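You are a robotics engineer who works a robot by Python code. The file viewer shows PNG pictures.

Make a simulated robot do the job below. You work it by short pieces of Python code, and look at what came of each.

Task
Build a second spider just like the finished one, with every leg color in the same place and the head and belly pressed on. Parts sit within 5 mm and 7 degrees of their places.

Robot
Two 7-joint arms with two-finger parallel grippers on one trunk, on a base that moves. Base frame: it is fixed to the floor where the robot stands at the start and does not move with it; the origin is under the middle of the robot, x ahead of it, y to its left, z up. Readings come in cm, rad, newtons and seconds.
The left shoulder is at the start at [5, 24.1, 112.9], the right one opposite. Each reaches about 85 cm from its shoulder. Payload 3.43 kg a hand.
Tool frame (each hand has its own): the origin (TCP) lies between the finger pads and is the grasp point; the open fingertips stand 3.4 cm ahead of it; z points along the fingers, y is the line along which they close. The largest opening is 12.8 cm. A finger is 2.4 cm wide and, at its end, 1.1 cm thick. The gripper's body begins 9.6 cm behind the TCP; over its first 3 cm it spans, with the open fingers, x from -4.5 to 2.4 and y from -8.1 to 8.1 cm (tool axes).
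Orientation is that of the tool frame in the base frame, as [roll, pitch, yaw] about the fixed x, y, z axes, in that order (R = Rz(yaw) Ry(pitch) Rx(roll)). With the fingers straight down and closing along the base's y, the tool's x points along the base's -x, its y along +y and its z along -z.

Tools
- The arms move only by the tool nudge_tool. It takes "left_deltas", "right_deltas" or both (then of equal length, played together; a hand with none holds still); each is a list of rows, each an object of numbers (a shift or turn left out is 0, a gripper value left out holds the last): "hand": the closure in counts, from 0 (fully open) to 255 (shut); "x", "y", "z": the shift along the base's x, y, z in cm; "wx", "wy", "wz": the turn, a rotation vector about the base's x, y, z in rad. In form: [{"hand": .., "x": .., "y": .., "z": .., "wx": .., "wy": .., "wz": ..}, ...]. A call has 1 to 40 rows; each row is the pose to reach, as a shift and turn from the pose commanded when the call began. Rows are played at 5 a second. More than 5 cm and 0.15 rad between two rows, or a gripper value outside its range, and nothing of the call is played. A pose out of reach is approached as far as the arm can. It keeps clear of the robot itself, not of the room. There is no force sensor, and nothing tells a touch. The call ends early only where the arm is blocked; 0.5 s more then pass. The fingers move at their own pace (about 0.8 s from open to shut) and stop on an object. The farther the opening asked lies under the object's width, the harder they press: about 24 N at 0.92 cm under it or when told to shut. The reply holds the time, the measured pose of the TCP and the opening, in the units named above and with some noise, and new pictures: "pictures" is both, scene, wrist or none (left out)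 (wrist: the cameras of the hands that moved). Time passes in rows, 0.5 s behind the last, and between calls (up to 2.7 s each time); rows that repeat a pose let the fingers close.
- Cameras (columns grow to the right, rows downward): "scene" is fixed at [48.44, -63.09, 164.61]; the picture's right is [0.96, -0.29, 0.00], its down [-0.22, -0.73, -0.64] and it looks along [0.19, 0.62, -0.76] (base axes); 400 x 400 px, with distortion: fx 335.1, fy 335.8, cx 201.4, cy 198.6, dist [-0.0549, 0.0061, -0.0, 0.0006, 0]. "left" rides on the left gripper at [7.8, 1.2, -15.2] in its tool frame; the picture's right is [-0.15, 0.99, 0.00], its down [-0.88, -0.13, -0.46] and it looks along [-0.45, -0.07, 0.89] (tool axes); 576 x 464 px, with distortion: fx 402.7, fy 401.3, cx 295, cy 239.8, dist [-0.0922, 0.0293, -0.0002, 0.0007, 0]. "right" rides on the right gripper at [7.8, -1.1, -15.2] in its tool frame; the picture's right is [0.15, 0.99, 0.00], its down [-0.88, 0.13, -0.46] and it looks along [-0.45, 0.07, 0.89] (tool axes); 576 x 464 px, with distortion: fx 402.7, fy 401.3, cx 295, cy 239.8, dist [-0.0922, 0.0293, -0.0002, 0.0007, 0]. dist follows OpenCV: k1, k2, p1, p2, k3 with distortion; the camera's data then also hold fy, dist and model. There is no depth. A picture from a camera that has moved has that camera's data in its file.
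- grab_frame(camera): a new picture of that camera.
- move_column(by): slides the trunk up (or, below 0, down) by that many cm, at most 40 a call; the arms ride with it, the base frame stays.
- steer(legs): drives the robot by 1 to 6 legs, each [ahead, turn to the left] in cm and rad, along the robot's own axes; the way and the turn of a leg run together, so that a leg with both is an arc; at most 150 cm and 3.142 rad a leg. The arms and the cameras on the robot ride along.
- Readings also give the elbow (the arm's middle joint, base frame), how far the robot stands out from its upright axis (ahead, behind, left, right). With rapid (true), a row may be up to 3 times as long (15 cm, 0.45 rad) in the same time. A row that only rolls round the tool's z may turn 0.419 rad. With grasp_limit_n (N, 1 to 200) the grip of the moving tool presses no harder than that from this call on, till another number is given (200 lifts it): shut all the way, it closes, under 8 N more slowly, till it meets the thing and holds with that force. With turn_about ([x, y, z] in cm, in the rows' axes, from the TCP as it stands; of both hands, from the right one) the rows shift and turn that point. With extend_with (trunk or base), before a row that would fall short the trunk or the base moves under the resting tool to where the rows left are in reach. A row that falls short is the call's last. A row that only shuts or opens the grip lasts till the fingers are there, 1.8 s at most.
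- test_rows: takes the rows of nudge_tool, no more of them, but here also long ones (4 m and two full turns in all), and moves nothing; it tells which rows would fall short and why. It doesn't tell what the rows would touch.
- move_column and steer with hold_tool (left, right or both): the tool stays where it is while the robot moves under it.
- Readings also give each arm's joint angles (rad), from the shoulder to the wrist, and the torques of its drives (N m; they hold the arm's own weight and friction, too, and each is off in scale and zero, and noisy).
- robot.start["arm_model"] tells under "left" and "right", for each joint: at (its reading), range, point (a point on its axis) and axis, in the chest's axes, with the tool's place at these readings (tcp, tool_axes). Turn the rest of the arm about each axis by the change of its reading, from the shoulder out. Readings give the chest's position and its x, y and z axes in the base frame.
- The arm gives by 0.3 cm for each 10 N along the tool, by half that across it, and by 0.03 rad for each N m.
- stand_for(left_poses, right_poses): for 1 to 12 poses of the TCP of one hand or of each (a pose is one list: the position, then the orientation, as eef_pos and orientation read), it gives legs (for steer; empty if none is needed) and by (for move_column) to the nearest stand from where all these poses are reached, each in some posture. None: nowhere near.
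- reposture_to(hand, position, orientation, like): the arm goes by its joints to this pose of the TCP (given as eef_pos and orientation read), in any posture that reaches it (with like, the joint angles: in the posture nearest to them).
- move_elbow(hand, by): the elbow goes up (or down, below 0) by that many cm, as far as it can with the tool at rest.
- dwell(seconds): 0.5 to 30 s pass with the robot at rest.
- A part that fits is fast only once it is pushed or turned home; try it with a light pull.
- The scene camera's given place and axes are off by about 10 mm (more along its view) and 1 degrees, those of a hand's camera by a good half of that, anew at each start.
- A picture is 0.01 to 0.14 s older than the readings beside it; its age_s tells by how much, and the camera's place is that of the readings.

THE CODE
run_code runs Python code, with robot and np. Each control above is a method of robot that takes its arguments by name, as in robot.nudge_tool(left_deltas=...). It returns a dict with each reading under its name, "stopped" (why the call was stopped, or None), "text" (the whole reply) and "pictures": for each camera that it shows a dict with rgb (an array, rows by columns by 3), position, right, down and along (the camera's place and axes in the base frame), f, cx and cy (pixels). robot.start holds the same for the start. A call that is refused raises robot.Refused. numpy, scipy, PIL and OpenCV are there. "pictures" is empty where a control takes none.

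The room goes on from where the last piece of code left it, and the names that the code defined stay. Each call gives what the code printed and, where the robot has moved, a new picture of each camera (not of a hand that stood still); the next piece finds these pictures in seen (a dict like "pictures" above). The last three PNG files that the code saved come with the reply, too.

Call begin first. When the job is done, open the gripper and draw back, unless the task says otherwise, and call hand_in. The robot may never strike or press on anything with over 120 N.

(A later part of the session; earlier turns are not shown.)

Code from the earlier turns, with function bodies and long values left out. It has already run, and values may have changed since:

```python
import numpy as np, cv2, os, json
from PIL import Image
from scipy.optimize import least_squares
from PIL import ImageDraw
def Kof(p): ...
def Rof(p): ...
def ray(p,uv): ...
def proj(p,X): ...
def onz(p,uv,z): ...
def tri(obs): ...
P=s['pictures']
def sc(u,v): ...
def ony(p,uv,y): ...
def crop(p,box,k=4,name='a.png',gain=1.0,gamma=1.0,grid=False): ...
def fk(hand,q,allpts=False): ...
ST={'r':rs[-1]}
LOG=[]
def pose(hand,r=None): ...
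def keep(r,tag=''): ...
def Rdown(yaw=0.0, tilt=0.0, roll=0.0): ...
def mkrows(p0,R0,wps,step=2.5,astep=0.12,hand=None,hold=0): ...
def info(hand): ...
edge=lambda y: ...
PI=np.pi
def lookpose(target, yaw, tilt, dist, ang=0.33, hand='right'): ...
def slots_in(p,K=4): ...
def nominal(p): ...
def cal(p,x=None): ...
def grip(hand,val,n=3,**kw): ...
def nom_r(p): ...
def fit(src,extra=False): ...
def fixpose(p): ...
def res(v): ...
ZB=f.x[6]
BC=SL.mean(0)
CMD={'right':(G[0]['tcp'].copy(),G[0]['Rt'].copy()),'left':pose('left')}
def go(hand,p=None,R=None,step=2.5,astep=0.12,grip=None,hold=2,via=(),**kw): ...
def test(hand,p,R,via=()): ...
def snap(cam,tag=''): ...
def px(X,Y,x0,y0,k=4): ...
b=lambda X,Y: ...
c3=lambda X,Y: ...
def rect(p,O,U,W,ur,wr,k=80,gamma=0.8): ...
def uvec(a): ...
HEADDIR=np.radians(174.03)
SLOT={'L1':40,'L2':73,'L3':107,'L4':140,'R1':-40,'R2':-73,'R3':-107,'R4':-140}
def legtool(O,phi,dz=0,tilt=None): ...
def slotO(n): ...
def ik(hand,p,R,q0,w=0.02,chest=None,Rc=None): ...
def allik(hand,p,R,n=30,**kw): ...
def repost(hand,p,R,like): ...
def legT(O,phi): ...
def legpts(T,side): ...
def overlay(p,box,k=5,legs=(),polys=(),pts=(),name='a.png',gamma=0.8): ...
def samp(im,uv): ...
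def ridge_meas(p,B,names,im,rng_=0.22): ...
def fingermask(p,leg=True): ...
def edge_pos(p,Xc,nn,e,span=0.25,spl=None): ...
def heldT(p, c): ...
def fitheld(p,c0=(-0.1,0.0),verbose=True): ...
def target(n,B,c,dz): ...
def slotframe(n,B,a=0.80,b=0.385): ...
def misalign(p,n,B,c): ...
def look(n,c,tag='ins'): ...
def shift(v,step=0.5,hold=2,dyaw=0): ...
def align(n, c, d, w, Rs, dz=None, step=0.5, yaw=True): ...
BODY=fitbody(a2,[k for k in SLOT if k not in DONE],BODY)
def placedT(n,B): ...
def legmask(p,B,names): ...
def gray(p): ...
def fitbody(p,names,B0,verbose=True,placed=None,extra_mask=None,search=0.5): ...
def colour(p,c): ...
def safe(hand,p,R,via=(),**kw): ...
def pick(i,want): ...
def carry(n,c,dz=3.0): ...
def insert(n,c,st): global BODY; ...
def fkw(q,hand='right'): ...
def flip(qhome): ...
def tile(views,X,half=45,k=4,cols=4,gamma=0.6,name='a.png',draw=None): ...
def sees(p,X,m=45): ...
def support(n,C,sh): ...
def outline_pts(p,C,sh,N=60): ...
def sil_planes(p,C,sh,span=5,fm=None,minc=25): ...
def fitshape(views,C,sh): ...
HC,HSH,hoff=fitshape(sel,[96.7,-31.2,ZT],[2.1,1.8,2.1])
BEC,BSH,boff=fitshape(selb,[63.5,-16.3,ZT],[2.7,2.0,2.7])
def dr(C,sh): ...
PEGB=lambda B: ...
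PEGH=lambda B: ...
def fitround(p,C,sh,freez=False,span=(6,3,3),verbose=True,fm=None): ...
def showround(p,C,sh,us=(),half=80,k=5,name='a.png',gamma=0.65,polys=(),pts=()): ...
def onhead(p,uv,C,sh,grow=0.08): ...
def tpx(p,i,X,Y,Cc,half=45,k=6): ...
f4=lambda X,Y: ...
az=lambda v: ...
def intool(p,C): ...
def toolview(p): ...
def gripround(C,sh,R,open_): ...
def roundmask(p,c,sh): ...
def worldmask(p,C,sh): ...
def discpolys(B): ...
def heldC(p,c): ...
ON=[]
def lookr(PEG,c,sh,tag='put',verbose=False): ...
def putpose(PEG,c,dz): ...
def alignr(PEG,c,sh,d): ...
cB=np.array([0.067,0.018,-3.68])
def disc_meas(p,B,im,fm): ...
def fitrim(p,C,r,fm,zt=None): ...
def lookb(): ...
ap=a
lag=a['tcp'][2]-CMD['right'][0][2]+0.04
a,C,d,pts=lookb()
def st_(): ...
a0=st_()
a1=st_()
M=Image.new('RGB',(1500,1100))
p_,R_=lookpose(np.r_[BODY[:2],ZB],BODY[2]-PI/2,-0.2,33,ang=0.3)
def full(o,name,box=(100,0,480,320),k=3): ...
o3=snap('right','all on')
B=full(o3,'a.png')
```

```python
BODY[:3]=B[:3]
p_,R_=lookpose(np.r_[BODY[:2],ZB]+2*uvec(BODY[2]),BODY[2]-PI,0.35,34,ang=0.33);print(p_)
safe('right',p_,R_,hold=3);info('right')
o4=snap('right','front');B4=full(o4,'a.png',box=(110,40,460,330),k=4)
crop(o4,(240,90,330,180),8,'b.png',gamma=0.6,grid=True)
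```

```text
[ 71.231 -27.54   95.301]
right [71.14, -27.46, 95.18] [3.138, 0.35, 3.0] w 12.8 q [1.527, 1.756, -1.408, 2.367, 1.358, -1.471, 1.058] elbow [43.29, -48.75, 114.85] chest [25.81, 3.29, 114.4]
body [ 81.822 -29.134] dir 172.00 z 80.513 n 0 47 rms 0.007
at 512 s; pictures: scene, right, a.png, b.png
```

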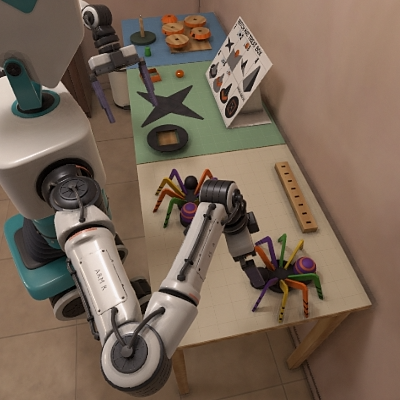

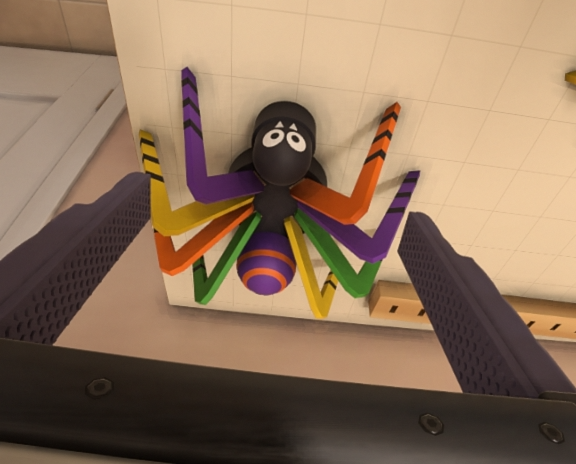

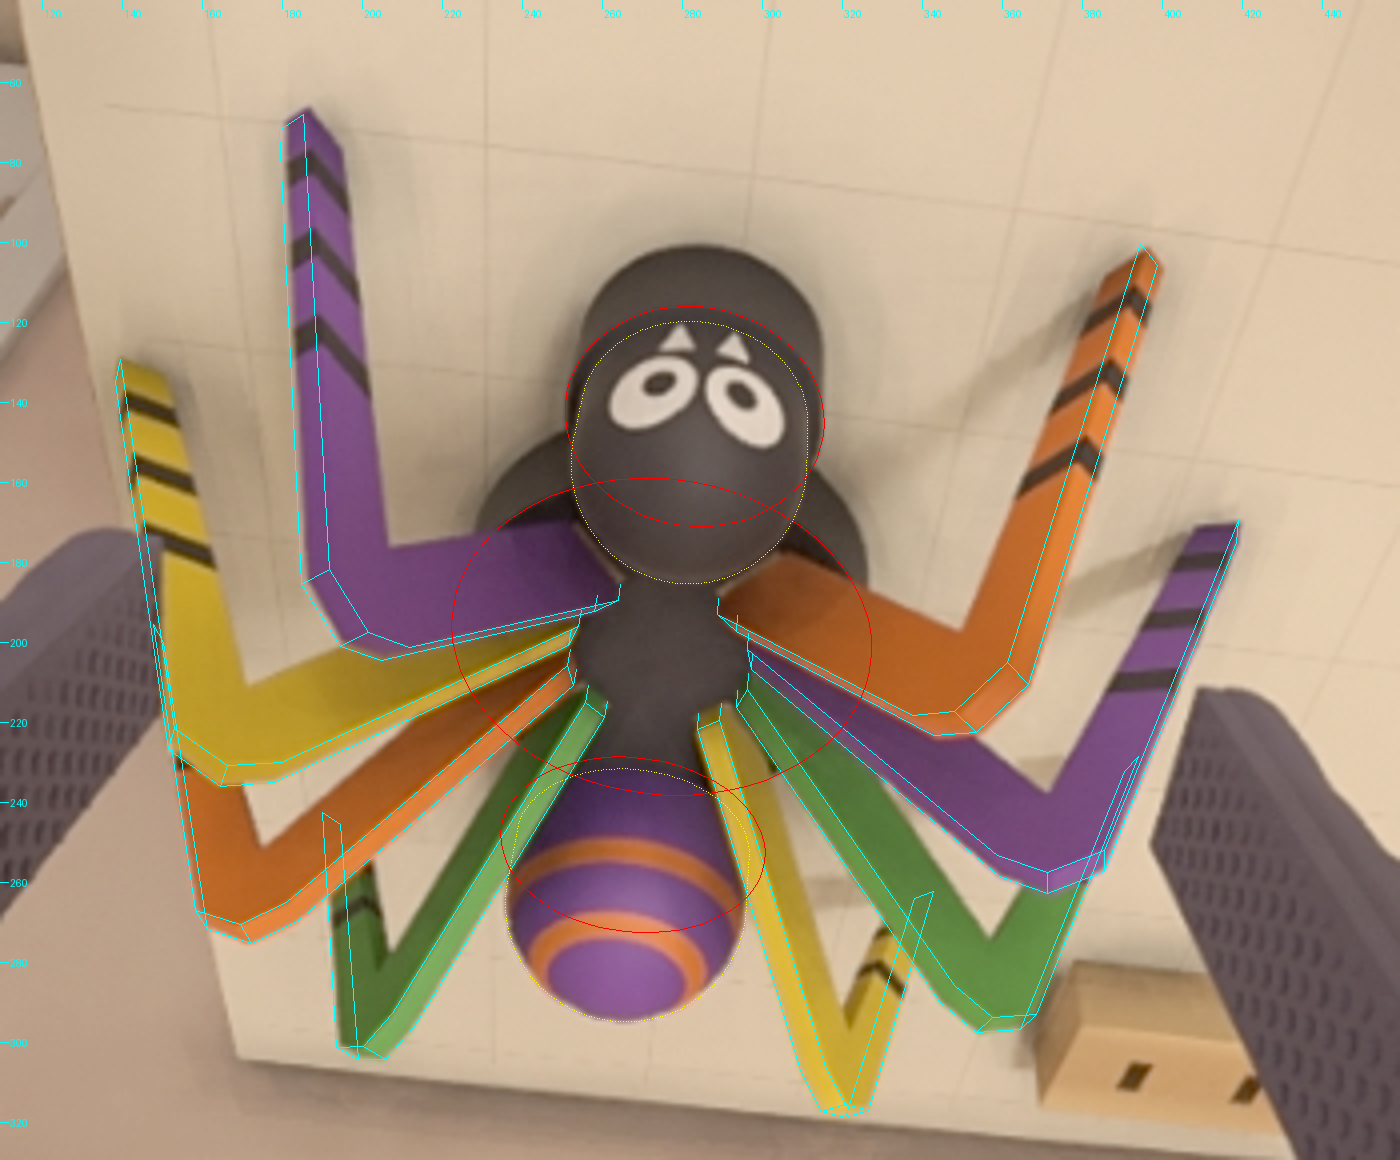

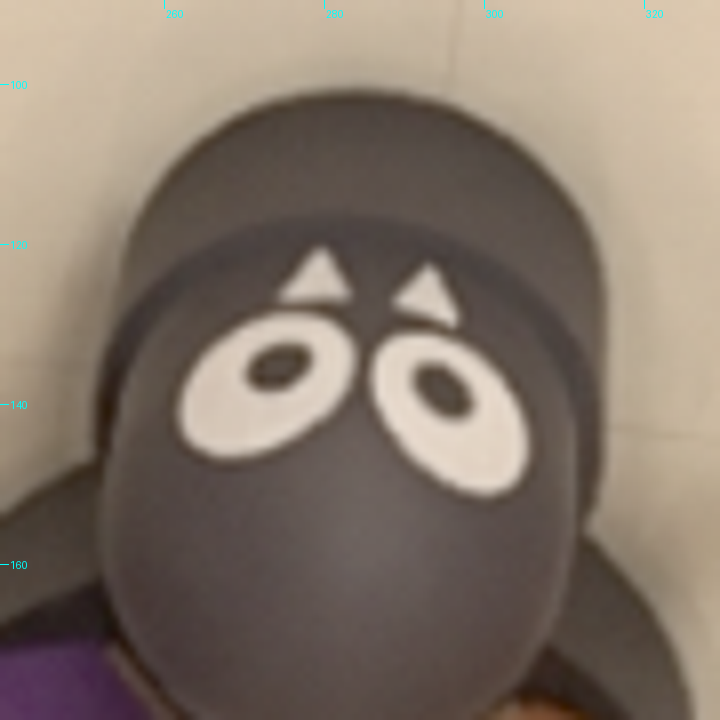

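```python
e8=lambda X,Y:px(X,Y,240,90,8)
o=[onhead(o4,e8(*u),PEGH(B4),HSH) for u in [(279,367),(442,390)]]
print(o,'face',(o[0][1]+o[1][1])/2,'body',np.degrees(B4[2]))
safe('right',[72,-22,100],Rdown(0.9,0.1),hold=0)
p_,R_=lookpose([65,5,ZB],np.radians(84),0.1,36,ang=0.36);print(p_)
safe('right',p_,R_,hold=3);info('right')
o5=snap('right','ref')
ph_=tri([(cal(LOG[0]),(320,209)),(cal(LOG[3]),(229,196))])[0]
MY=BODY.copy()
# rough start from the orange and green feet seen now is refined by the outline fit
crop(o5,(100,20,480,340),3,'a.png',gamma=0.7,grid=True)
```

```text
[(array([-2.14 , -0.432,  2.045]), np.float64(191.40332161655613)), (array([-1.948,  0.992,  2.044]), np.float64(153.00995357305553))] face 172.20663759480584 body 171.9994575562028
[64.299 -1.667 98.38 ]
right [64.27, -1.54, 98.3] [-3.141, 0.101, -1.678] w 12.8 q [1.614, 0.874, -1.349, 2.222, 1.728, -1.655, 0.199] elbow [64.89, -33.59, 116.02] chest [25.89, 3.29, 114.54]
at 517 s; pictures: scene, right, a.png
```

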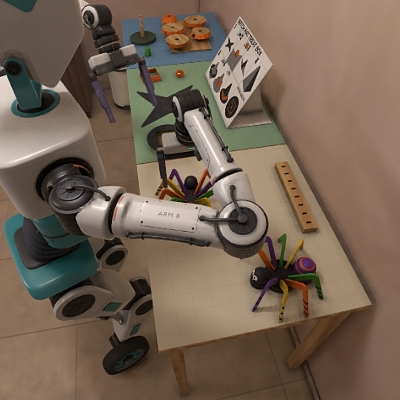

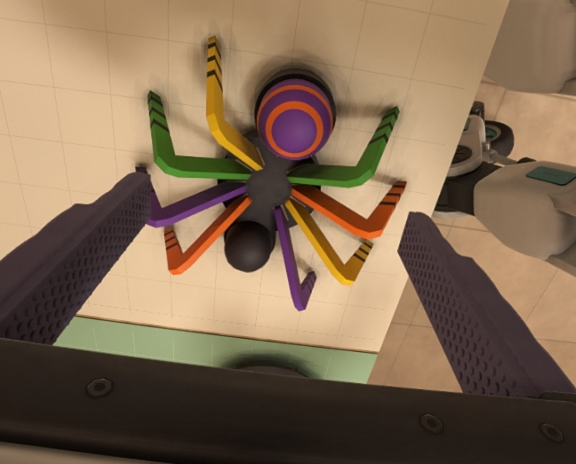

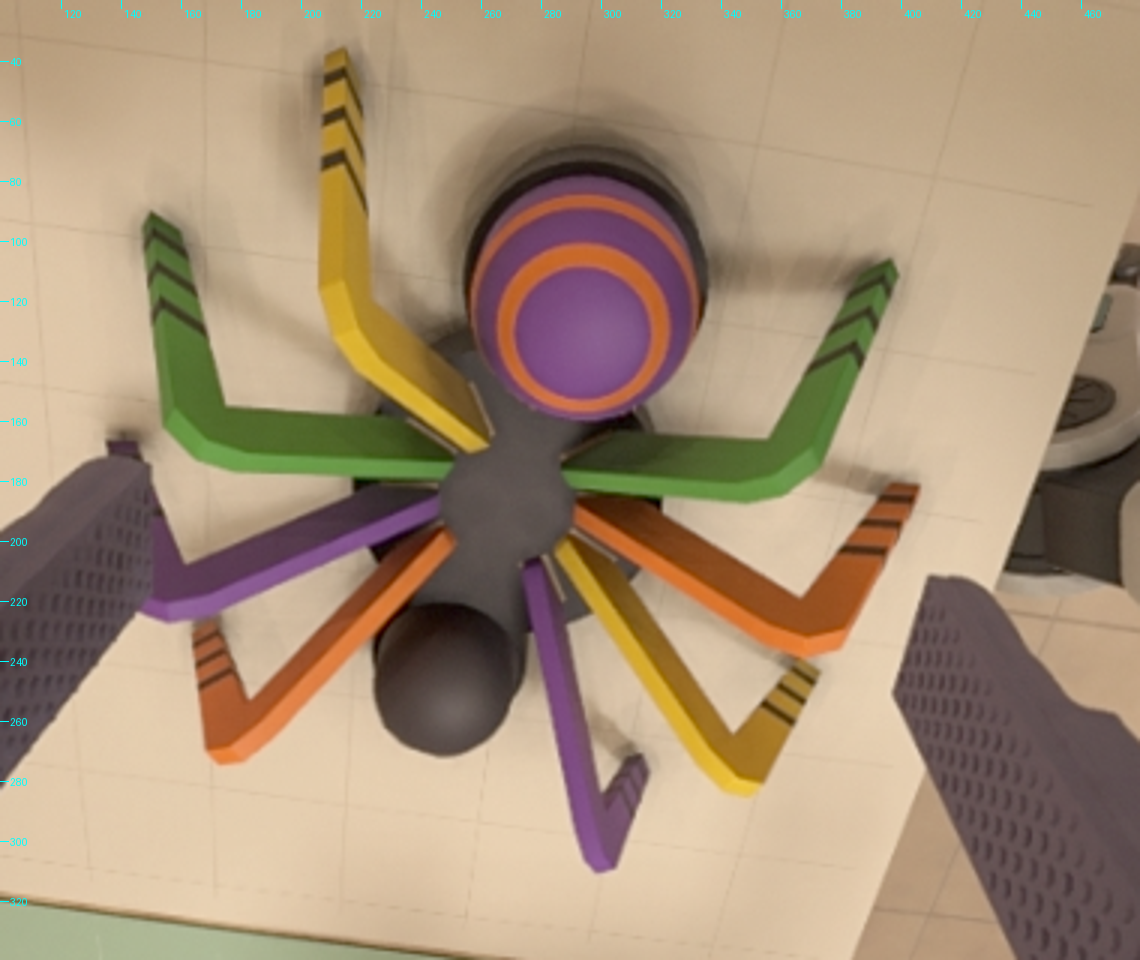

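```python
f3=lambda X,Y:px(X,Y,100,20,3)
feet={'R4':(336,49),'R3':(148,218),'L4':(895,265),'L3':(918,490)}
def rr(v):
    B_=np.r_[v,ZB];return np.concatenate([proj(o5,placedT(k,B_)[0]+placedT(k,B_)[1]@[10.72,0,0.08])-f3(*u) for k,u in feet.items()])
f=least_squares(rr,[65,4,np.radians(73)]);print(f.x,f.fun)
BODY=np.r_[f.x,ZB];BR=full(o5,'a.png',box=(110,20,440,330),k=4);BODY=MY.copy()
def cols(p,B_):
    out={}
    for k in SLOT:
        O,Rl=placedT(k,B_);uv=proj(p,[O+Rl@[u,0,2.98+1.29*u] for u in(2,3,4)]).round().astype(int)
        h=cv2.cvtColor(p['rgb'][uv[:,1],uv[:,0]].mean(0).reshape(1,1,3).astype(np.uint8),cv2.COLOR_RGB2HSV)[0,0,0]*2.0
        out[k]='orange' if h<32 else 'yellow' if h<65 else 'green' if h<170 else 'purple'
    return out
print('ref ',cols(o5,BR));print('mine',cols(o3,B))
print('body moved',np.linalg.norm(MY[:2]-BC),np.degrees(MY[2]-HEADDIR))
safe('right',[60,-22,106],Rdown(1.3,0.0));info('right')
r=keep(robot.dwell(seconds=3))
sN=robot.grab_frame(camera='scene')['pictures']['scene']
M=Image.new('RGB',(1560,1020))
for i,p in enumerate((P['scene'],sN)): M.paste(crop(p,(115,0,375,340),3,None),(780*i,0))
M.save('b.png')
```

```text
[65.729  3.921  1.265] [ 0.046  0.197 -0.066 -0.209 -0.196 -0.106  0.233  0.125]
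body [65.68   4.146] dir 72.45 z 80.467 n 0 1 rms 0.000
ref  {'L1': 'purple', 'L2': 'yellow', 'L3': 'orange', 'L4': 'green', 'R1': 'orange', 'R2': 'purple', 'R3': 'green', 'R4': 'yellow'}
mine {'L1': 'purple', 'L2': 'yellow', 'L3': 'orange', 'L4': 'green', 'R1': 'orange', 'R2': 'purple', 'R3': 'green', 'R4': 'yellow'}
body moved 2.9097457220779943 -2.126109489965343
right [59.84, -21.78, 105.86] [3.138, 0.004, -1.839] w 12.8 q [1.803, 1.524, -1.154, 2.358, 2.073, -2.0, -0.051] elbow [49.78, -47.0, 116.13] chest [25.9, 3.3, 114.54]
at 522 s; pictures: scene, right, a.png, b.png
```

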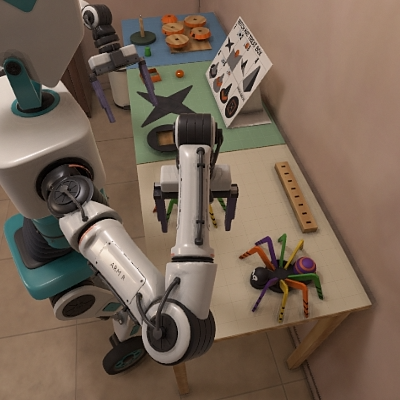

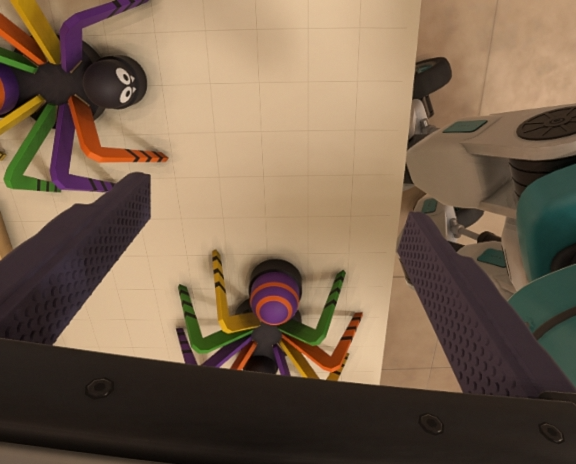

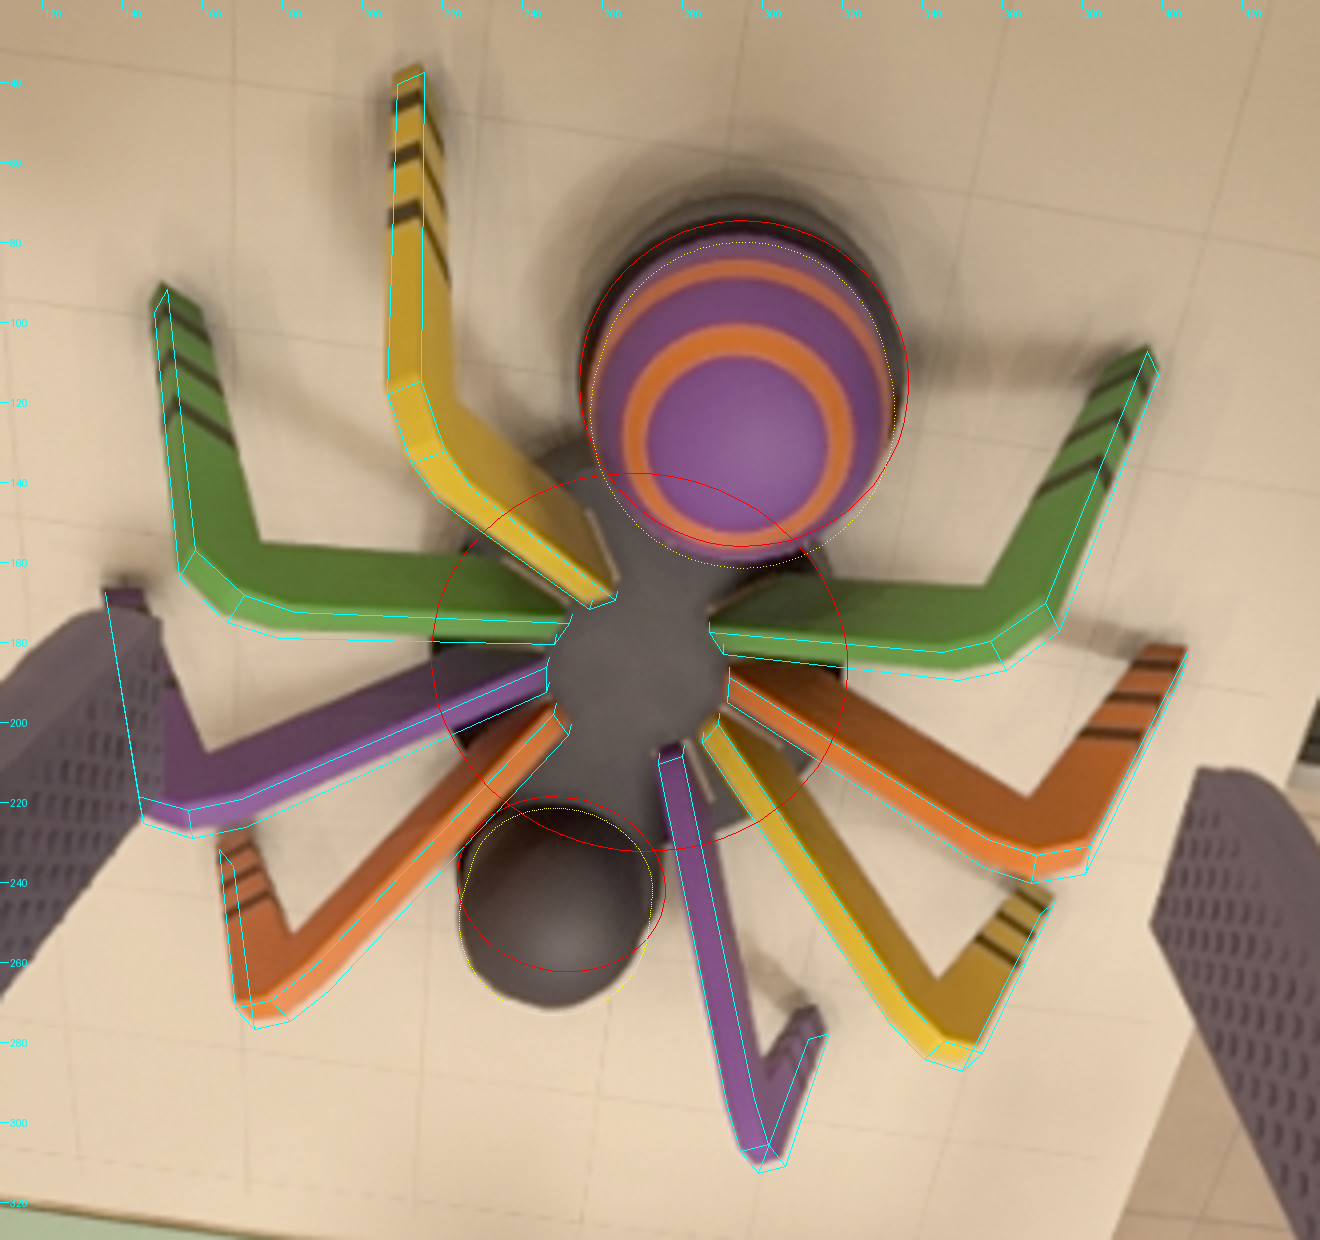

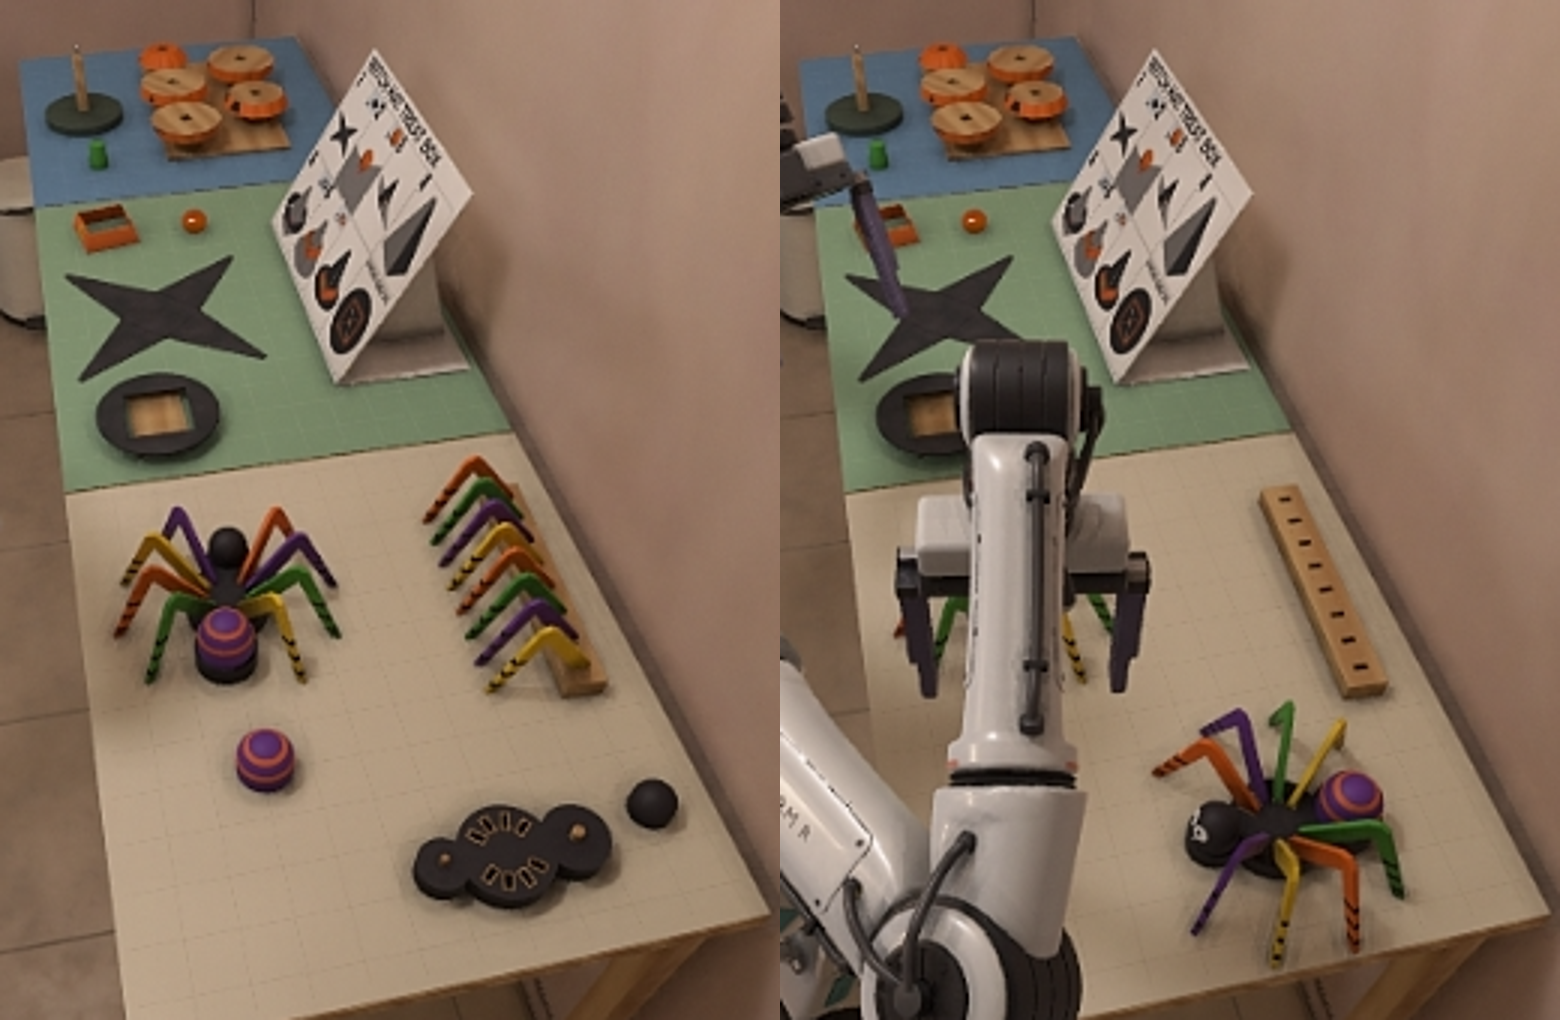

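```python
r=keep(robot.steer(legs=[[-18,0]]));keep(robot.dwell(seconds=2));info('right');info('left')
sN=robot.grab_frame(camera='scene')['pictures']['scene']
M=Image.new('RGB',(1600,800))
for i,p in enumerate((P['scene'],sN)): M.paste(crop(p,(140,135,340,335),4,None),(800*i,0))
M.save('b.png')
```

```text
right [42.67, -27.16, 106.04] [3.138, 0.002, -1.841] w 12.8 q [1.801, 1.524, -1.155, 2.356, 2.073, -2.0, -0.052] elbow [32.68, -52.14, 116.11] chest [8.71, -2.07, 114.56]
left [36.24, 16.48, 107.98] [3.141, 0.598, 1.873] w 12.79 q [2.512, 0.977, -2.131, 2.255, -0.719, 0.958, 2.569] elbow [10.47, 49.95, 129.31] chest [8.71, -2.07, 114.56]
at 526 s; pictures: scene, right, left, b.png
```

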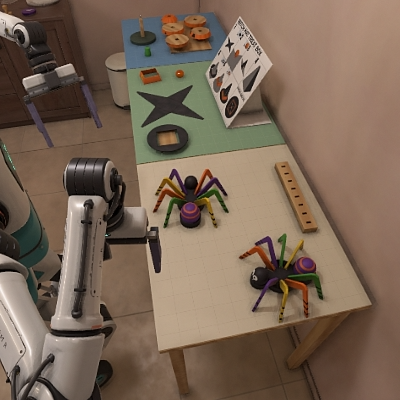

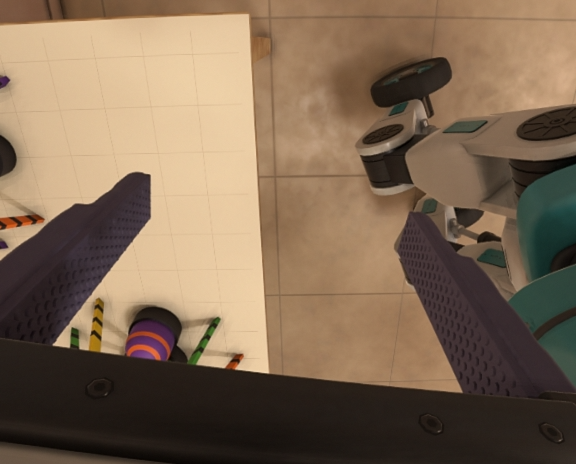

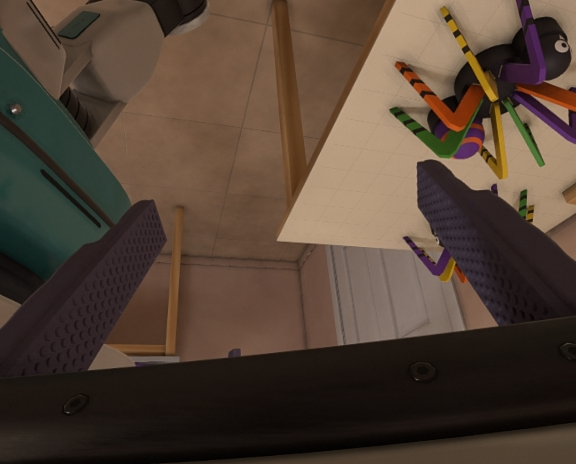

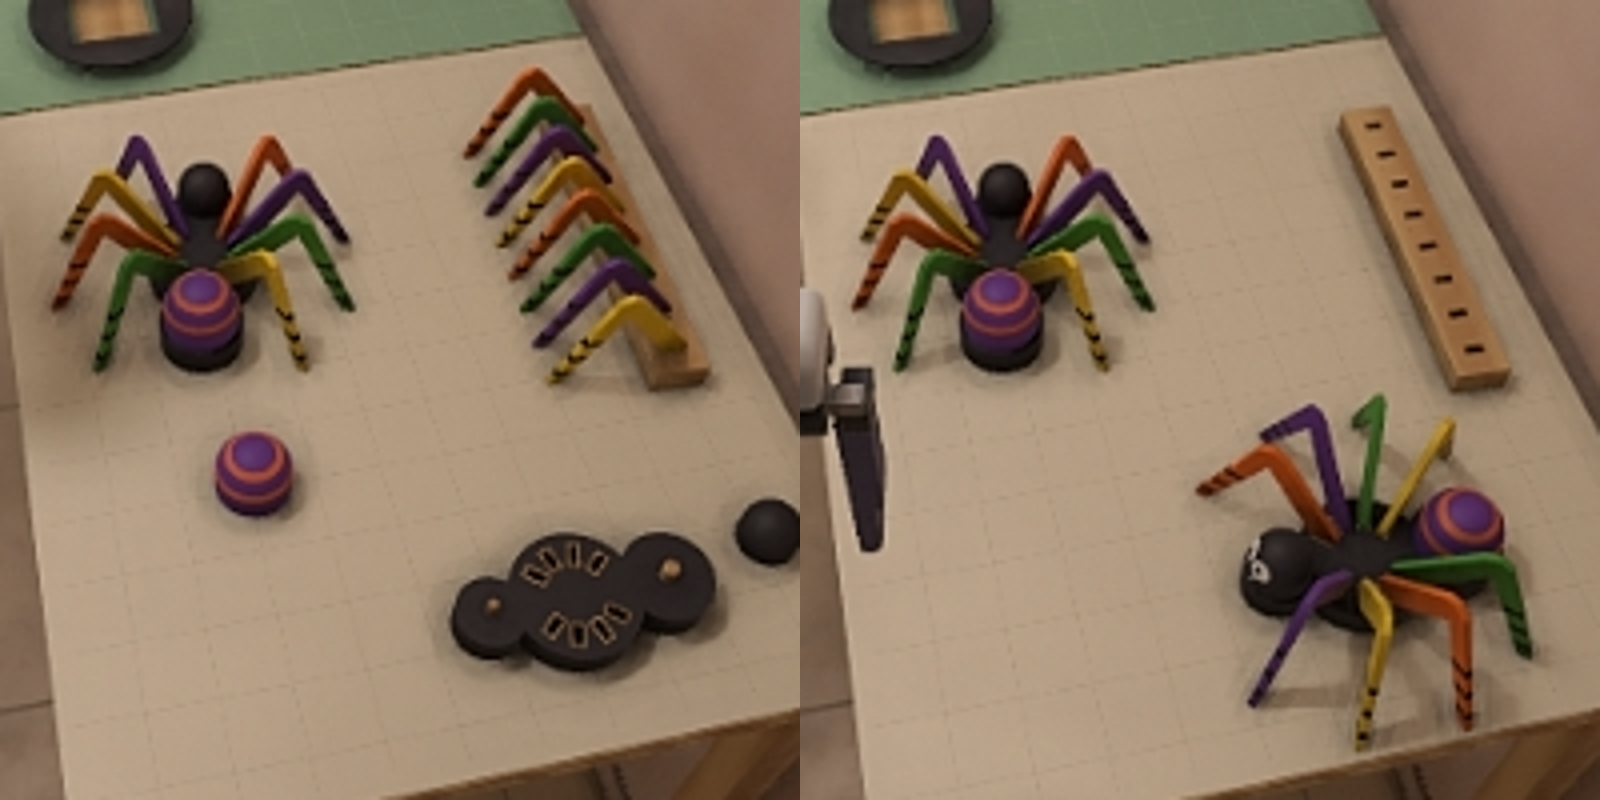

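Request:
hand_in()

```text
Handed in.
```

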